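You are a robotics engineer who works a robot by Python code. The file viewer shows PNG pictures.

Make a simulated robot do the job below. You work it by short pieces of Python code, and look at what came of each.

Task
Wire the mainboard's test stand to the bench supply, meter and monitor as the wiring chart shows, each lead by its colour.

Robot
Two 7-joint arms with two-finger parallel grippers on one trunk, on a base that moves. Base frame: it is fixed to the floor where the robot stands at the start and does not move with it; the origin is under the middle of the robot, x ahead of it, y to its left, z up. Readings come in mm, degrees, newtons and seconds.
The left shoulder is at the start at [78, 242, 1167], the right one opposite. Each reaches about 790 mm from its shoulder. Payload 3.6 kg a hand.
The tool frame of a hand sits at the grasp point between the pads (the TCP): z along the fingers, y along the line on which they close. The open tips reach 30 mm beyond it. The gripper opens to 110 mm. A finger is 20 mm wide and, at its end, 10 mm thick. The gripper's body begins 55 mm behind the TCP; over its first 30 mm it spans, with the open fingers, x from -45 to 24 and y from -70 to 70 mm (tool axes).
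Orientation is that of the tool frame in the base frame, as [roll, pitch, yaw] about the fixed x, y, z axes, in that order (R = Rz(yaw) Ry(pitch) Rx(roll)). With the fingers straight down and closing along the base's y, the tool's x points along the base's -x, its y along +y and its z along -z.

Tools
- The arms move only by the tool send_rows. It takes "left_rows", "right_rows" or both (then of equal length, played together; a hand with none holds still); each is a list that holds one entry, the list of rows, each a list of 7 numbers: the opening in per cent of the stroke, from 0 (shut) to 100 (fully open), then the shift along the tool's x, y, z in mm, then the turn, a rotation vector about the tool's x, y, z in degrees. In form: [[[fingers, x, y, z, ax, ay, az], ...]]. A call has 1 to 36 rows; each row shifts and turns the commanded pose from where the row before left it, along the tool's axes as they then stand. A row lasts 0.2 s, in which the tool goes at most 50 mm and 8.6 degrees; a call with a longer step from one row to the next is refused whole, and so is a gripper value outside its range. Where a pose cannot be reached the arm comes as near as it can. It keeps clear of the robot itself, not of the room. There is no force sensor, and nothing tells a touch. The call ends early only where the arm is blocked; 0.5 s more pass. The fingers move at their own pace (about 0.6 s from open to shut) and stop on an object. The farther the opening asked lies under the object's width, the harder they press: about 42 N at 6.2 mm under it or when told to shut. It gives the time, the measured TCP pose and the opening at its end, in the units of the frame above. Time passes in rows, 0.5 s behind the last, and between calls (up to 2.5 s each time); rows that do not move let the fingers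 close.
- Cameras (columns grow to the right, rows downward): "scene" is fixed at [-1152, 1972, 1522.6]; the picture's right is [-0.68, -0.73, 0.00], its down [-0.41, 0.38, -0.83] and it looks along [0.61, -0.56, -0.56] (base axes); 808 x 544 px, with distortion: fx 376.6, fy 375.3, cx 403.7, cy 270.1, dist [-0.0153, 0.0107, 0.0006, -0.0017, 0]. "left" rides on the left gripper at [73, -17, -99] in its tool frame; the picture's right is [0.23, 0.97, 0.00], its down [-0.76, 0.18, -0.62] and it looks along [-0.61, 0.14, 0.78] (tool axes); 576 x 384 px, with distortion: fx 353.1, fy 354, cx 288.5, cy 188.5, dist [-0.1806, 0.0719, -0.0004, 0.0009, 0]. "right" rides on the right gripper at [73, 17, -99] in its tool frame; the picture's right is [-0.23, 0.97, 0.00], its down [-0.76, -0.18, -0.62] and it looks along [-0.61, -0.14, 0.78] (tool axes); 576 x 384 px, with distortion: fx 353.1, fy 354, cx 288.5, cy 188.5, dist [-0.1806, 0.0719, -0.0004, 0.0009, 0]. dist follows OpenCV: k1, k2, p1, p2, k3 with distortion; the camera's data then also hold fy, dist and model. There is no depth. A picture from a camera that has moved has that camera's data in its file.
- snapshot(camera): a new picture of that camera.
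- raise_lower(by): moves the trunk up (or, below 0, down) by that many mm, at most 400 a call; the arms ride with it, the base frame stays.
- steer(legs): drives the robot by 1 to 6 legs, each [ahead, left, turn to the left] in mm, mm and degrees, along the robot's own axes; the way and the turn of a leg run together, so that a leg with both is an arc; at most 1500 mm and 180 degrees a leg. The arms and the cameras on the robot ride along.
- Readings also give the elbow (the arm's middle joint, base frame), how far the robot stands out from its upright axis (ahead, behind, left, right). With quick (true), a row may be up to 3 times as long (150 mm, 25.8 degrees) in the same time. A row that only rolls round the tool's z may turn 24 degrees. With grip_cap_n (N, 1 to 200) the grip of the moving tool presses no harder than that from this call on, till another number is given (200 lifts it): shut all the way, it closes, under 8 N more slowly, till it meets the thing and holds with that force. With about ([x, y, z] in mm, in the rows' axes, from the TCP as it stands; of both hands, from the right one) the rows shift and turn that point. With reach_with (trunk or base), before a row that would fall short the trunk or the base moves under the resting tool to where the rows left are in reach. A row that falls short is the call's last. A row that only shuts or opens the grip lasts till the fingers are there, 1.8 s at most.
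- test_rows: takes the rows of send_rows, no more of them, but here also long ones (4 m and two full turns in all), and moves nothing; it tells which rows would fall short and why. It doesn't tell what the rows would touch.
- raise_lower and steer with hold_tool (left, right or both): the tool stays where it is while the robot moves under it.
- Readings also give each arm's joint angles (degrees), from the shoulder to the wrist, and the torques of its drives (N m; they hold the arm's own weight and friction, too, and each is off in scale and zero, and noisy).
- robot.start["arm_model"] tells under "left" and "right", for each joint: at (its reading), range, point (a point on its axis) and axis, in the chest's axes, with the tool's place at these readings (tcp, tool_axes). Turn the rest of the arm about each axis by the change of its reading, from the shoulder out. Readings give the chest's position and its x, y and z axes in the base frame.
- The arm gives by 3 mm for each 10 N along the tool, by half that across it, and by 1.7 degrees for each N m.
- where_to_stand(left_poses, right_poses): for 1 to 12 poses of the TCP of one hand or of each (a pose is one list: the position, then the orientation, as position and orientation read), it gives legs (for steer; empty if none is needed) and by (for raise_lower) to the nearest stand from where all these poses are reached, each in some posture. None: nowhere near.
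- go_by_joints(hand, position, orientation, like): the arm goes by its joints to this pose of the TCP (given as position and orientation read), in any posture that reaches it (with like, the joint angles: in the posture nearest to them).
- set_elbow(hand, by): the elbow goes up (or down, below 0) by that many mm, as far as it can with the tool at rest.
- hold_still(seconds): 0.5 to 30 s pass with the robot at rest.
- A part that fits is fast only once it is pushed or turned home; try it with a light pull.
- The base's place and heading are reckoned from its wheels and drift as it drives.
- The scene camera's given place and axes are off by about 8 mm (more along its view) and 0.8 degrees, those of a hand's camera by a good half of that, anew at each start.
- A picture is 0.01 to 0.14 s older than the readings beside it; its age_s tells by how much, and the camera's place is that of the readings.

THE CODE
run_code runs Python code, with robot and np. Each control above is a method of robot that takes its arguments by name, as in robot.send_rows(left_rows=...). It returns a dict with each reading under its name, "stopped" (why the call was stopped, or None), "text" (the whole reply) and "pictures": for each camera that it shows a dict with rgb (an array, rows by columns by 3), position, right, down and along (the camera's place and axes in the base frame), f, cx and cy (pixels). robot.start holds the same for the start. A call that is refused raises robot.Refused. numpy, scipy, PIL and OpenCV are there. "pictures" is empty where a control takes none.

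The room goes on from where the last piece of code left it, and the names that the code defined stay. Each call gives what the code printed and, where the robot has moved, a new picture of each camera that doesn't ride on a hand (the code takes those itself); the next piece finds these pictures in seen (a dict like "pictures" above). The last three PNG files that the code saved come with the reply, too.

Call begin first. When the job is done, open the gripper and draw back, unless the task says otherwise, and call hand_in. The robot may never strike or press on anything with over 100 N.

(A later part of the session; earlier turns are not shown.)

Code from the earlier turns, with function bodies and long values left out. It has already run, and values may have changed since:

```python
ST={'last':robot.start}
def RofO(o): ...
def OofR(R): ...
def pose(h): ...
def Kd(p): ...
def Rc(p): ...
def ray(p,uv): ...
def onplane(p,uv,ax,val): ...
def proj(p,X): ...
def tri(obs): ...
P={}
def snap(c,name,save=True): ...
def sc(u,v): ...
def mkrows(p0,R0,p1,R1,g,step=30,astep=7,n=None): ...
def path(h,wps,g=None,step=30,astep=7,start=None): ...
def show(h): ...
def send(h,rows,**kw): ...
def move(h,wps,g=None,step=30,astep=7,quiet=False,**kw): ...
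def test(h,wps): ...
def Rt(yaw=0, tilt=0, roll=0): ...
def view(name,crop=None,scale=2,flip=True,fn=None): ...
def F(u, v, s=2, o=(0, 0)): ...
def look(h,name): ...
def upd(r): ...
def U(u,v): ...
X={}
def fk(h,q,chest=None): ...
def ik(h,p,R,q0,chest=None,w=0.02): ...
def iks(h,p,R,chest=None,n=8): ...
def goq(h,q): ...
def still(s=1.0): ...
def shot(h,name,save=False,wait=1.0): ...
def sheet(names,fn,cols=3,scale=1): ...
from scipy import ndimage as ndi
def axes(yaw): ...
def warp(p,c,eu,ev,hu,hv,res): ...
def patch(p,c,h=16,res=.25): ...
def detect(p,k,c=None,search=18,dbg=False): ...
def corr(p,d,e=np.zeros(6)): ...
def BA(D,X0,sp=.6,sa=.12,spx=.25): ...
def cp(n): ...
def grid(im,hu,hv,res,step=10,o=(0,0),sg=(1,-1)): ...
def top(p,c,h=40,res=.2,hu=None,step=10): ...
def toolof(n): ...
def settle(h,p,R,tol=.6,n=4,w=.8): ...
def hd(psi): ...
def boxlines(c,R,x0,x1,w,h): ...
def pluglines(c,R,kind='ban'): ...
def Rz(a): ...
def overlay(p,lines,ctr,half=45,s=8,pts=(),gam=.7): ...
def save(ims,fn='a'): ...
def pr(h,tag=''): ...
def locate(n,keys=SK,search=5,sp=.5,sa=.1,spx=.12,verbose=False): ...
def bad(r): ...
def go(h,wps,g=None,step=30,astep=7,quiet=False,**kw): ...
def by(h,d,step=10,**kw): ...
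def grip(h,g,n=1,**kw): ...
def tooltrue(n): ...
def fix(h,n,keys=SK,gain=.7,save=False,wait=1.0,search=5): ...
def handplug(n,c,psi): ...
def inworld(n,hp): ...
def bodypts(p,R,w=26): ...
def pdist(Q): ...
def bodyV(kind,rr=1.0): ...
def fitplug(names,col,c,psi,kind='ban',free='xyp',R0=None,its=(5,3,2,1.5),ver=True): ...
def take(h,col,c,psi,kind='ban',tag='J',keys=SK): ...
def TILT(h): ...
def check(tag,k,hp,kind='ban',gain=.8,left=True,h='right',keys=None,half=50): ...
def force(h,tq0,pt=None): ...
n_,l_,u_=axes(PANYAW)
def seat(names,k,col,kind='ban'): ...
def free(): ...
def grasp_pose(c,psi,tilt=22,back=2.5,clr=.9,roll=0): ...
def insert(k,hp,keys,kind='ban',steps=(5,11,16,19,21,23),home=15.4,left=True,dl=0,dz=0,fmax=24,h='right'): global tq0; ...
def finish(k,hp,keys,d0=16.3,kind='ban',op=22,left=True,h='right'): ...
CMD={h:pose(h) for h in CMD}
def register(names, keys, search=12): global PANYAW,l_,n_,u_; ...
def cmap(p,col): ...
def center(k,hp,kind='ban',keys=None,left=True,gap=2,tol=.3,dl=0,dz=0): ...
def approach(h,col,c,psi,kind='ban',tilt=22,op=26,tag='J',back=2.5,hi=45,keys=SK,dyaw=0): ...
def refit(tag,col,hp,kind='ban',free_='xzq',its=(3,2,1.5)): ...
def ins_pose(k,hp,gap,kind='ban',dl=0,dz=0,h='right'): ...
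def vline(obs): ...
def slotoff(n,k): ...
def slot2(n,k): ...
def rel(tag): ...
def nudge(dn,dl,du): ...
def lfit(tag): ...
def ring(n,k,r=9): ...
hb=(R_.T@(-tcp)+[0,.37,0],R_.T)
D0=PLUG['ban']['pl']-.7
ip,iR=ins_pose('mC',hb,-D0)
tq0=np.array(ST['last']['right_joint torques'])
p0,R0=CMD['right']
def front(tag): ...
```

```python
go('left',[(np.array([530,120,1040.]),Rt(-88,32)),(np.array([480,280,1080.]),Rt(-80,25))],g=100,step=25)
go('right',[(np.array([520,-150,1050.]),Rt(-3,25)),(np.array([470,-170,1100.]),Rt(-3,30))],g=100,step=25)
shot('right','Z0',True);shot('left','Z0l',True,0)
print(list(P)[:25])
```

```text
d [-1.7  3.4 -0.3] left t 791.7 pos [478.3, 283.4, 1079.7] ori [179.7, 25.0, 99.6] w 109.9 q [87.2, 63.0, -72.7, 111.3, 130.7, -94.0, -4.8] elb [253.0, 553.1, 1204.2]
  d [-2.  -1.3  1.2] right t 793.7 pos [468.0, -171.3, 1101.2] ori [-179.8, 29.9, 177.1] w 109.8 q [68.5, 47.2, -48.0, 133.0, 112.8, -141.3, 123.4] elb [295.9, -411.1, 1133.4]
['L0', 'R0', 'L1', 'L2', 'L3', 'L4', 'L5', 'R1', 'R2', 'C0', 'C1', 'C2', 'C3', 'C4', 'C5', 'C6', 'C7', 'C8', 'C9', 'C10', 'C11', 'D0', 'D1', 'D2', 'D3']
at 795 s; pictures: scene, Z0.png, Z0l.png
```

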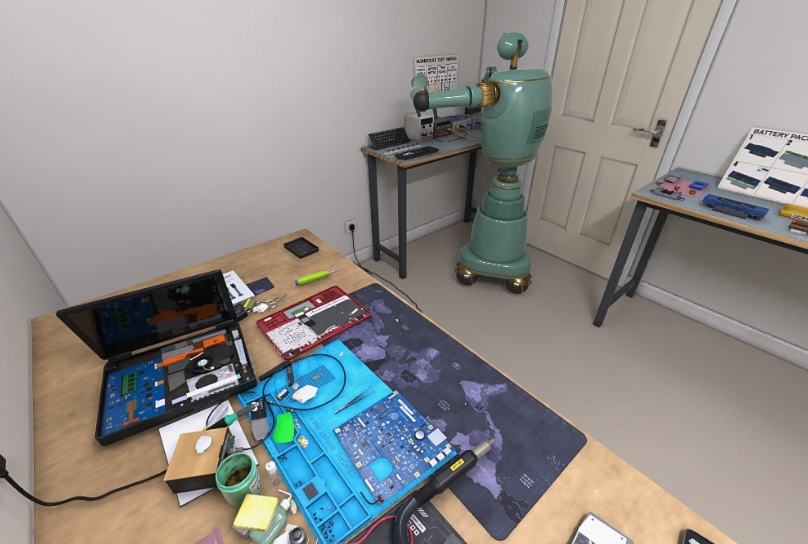

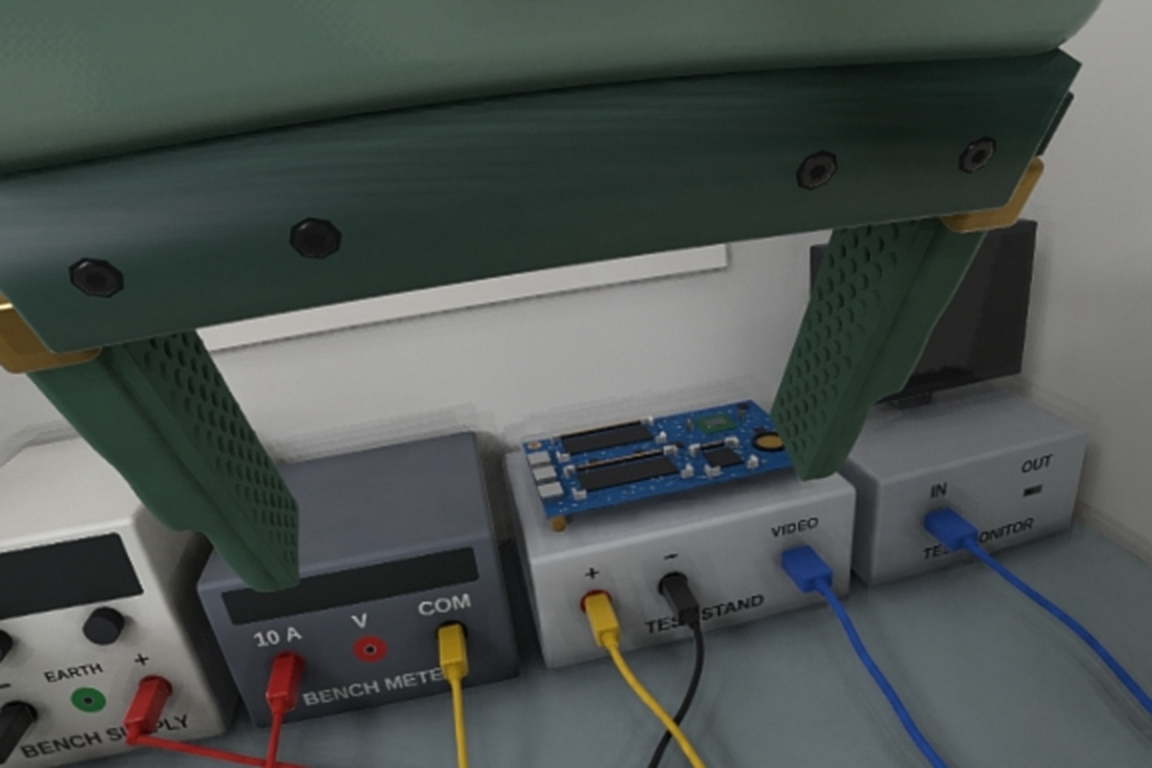

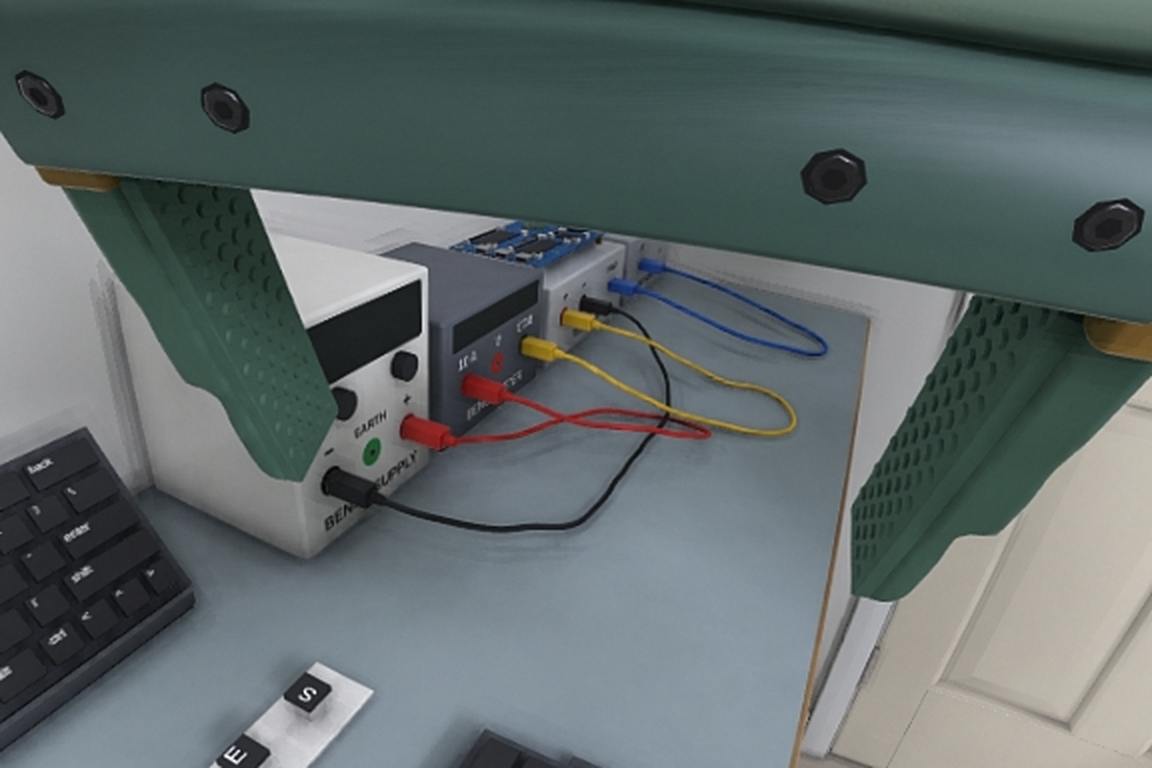

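```python
best=[]
for n,p in P.items():
    if 'position' not in p: continue
    q=np.array([820,-100,1180.])-p['position']
    z=q@p['along']
    if z>50: best.append((round(float(np.hypot(q@p['right'],q@p['down'])/z),2),n))
best.sort();print(best[:6])
for i,(_,n) in enumerate(best[:3]): view(n,fn='ch%d'%i)
```

```text
[(0.09, 'L1'), (0.6, 'Z0'), (0.66, 'D2'), (0.66, 'T5l'), (0.71, 'E4'), (0.72, 'Z0l')]
at 795 s; pictures: ch0.png, ch1.png, ch2.png
```

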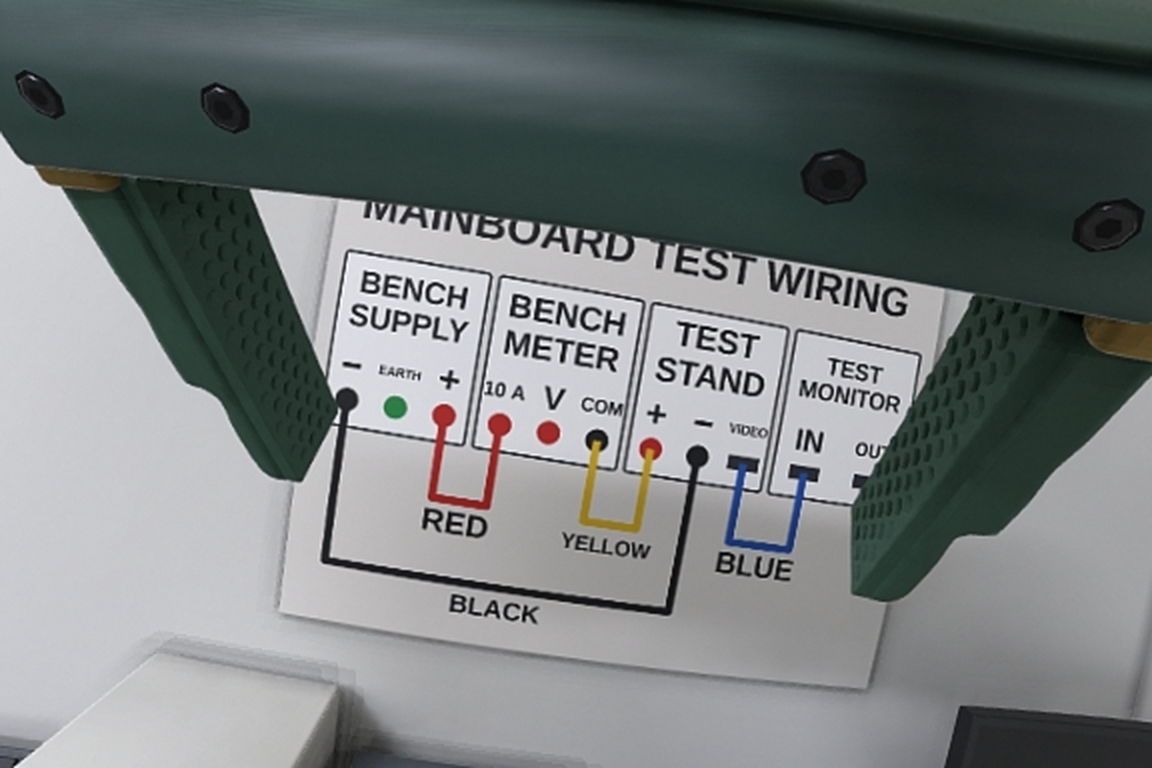

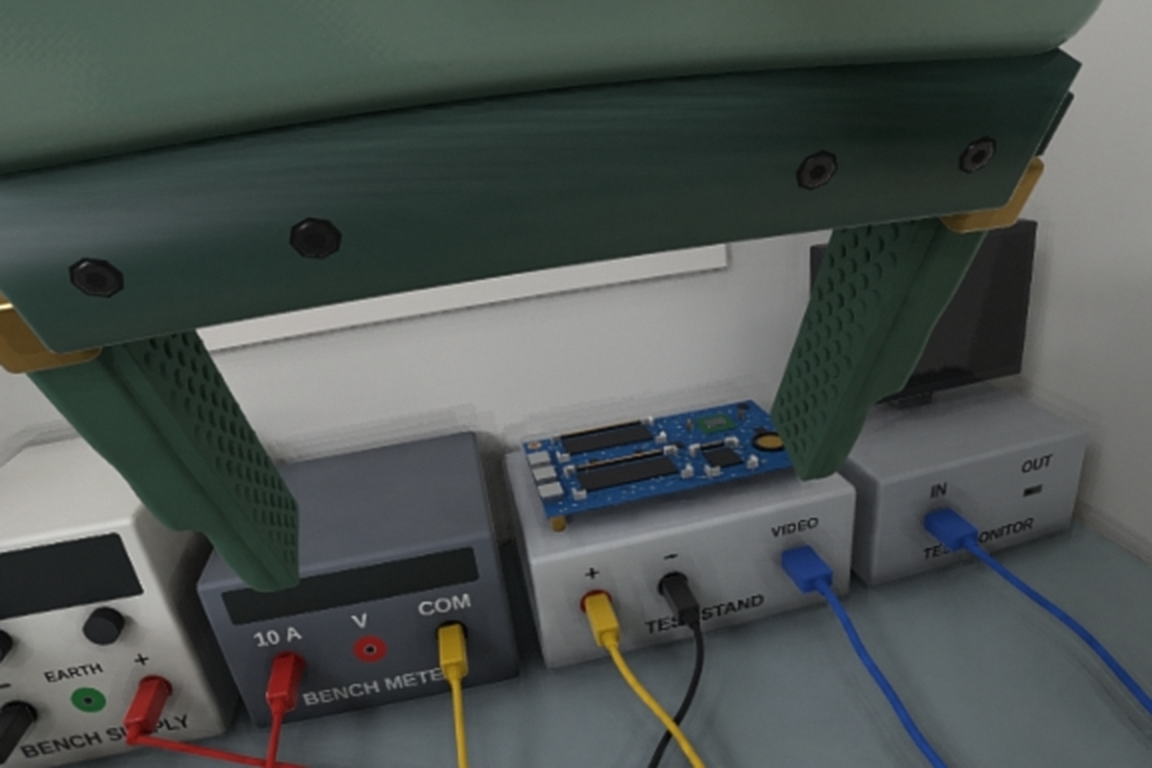

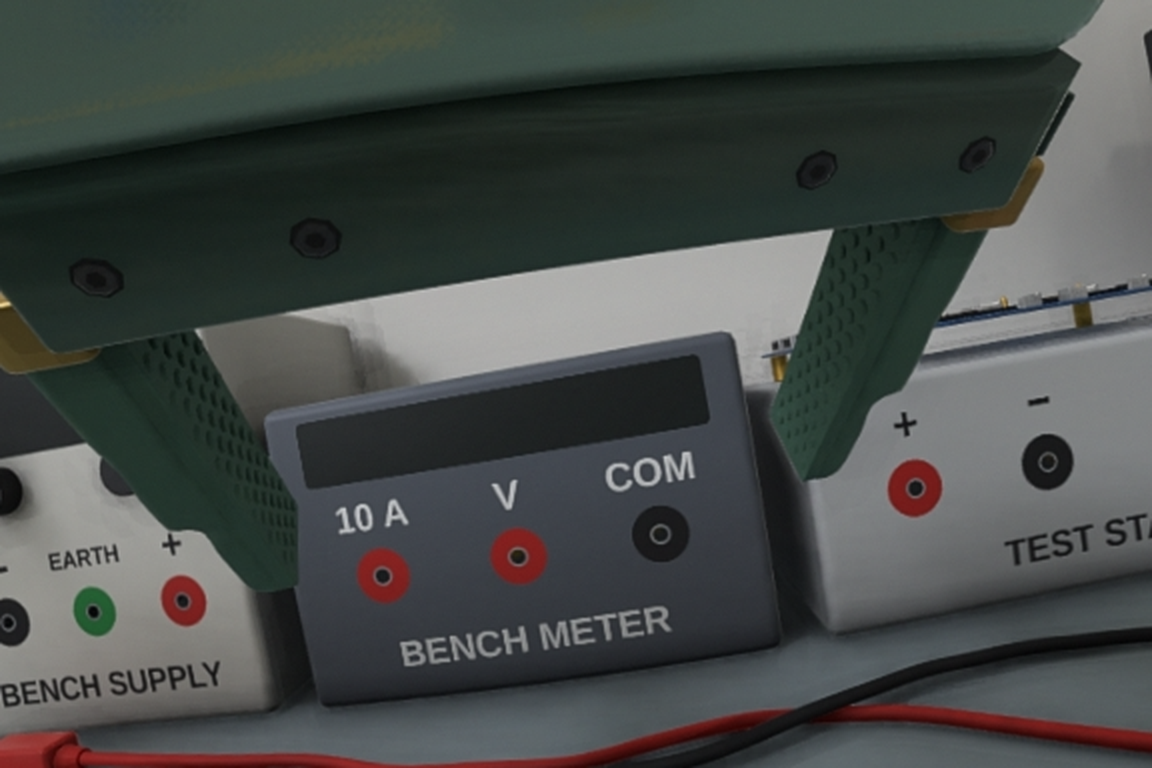

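```python
still(8);shot('left','Z1l',True,0);shot('right','Z1',True,0);show('left');show('right')
```

```text
left t 802.7 pos [479.0, 282.0, 1081.5] ori [179.8, 25.0, 99.6] w 109.9 q [87.2, 62.8, -72.7, 111.1, 130.7, -94.0, -4.8] elb [251.8, 551.1, 1205.4]
right t 802.7 pos [467.7, -171.4, 1101.4] ori [-179.8, 29.9, 177.1] w 109.8 q [68.5, 47.2, -48.0, 133.0, 112.8, -141.3, 123.4] elb [295.9, -411.1, 1133.4]
at 803 s; pictures: scene, Z1l.png, Z1.png
```

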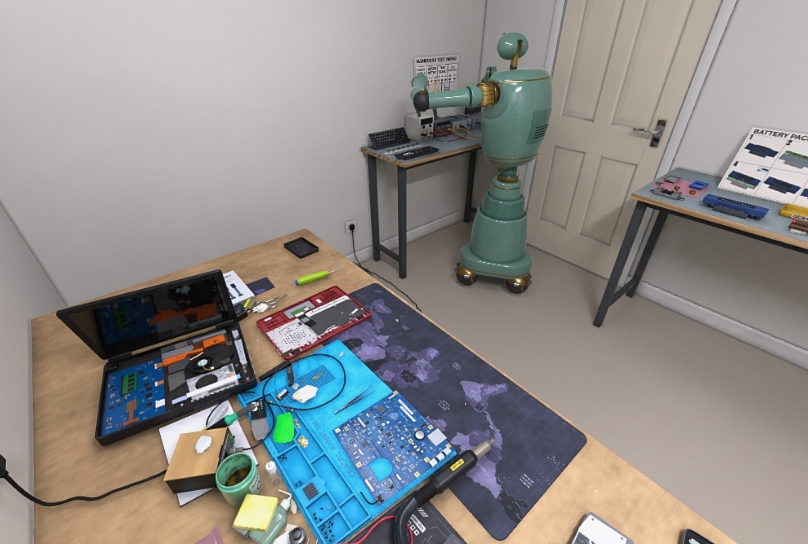

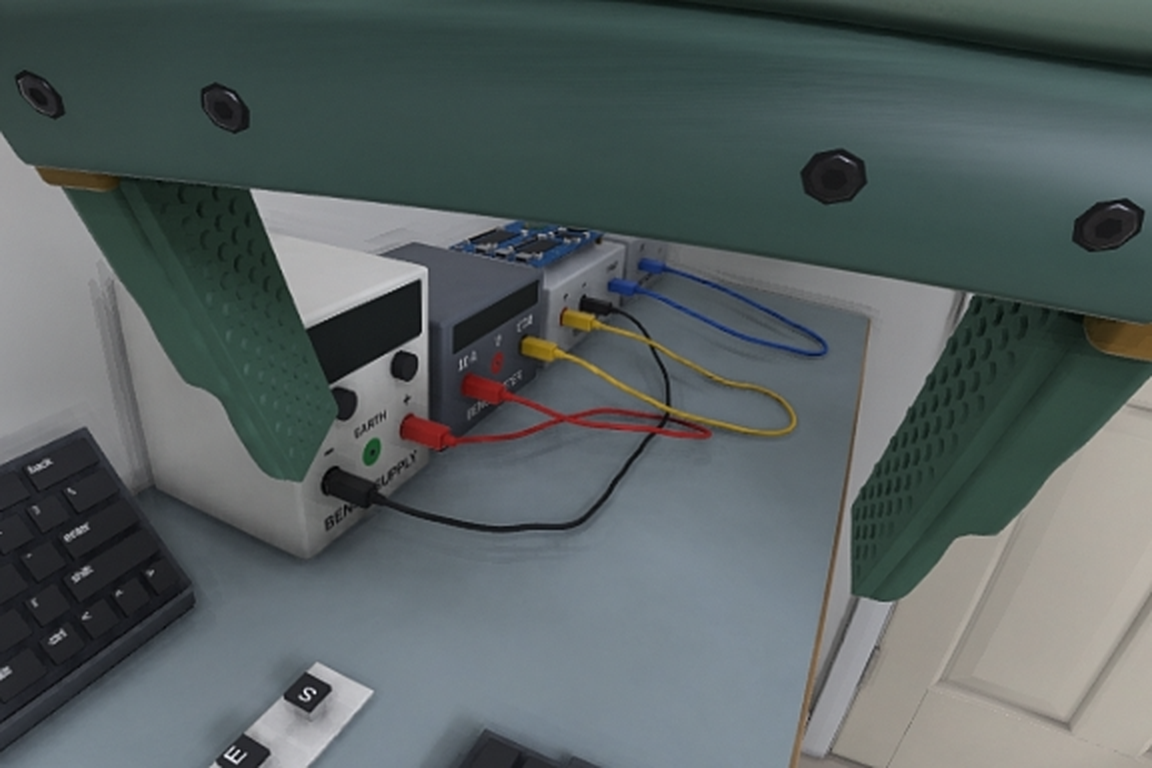

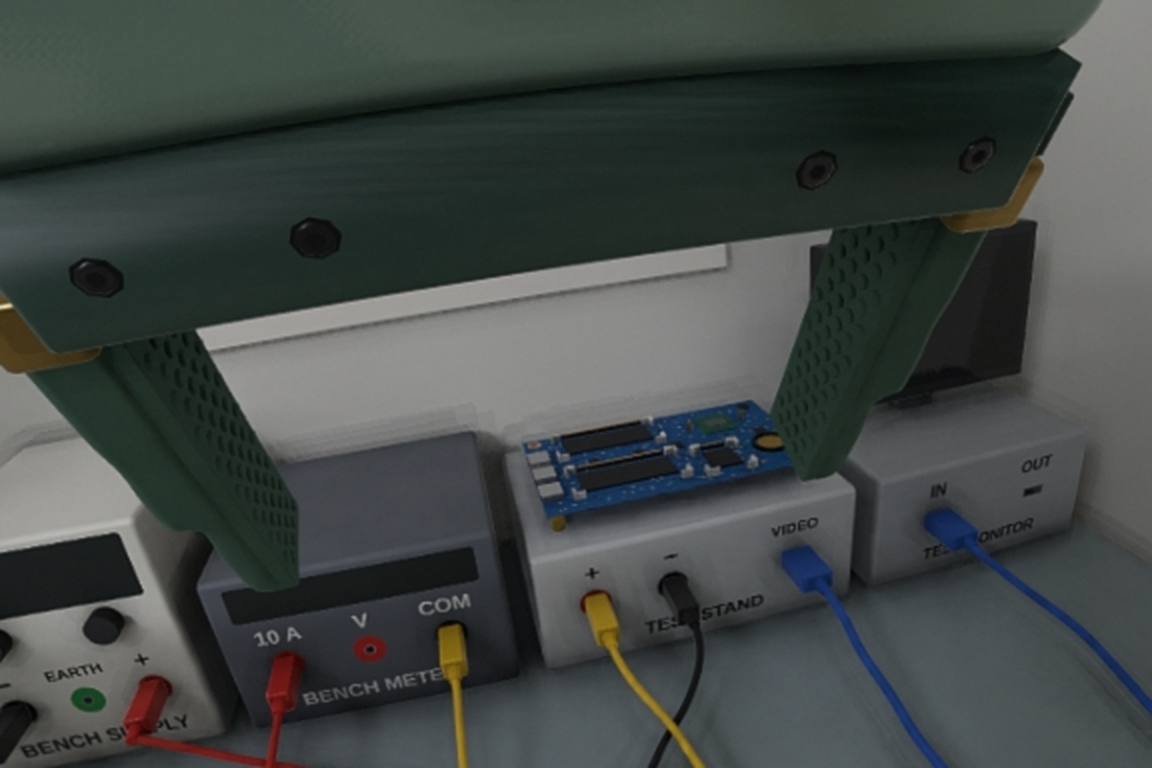

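Request:
hand_in()

```text
Handed in.
```

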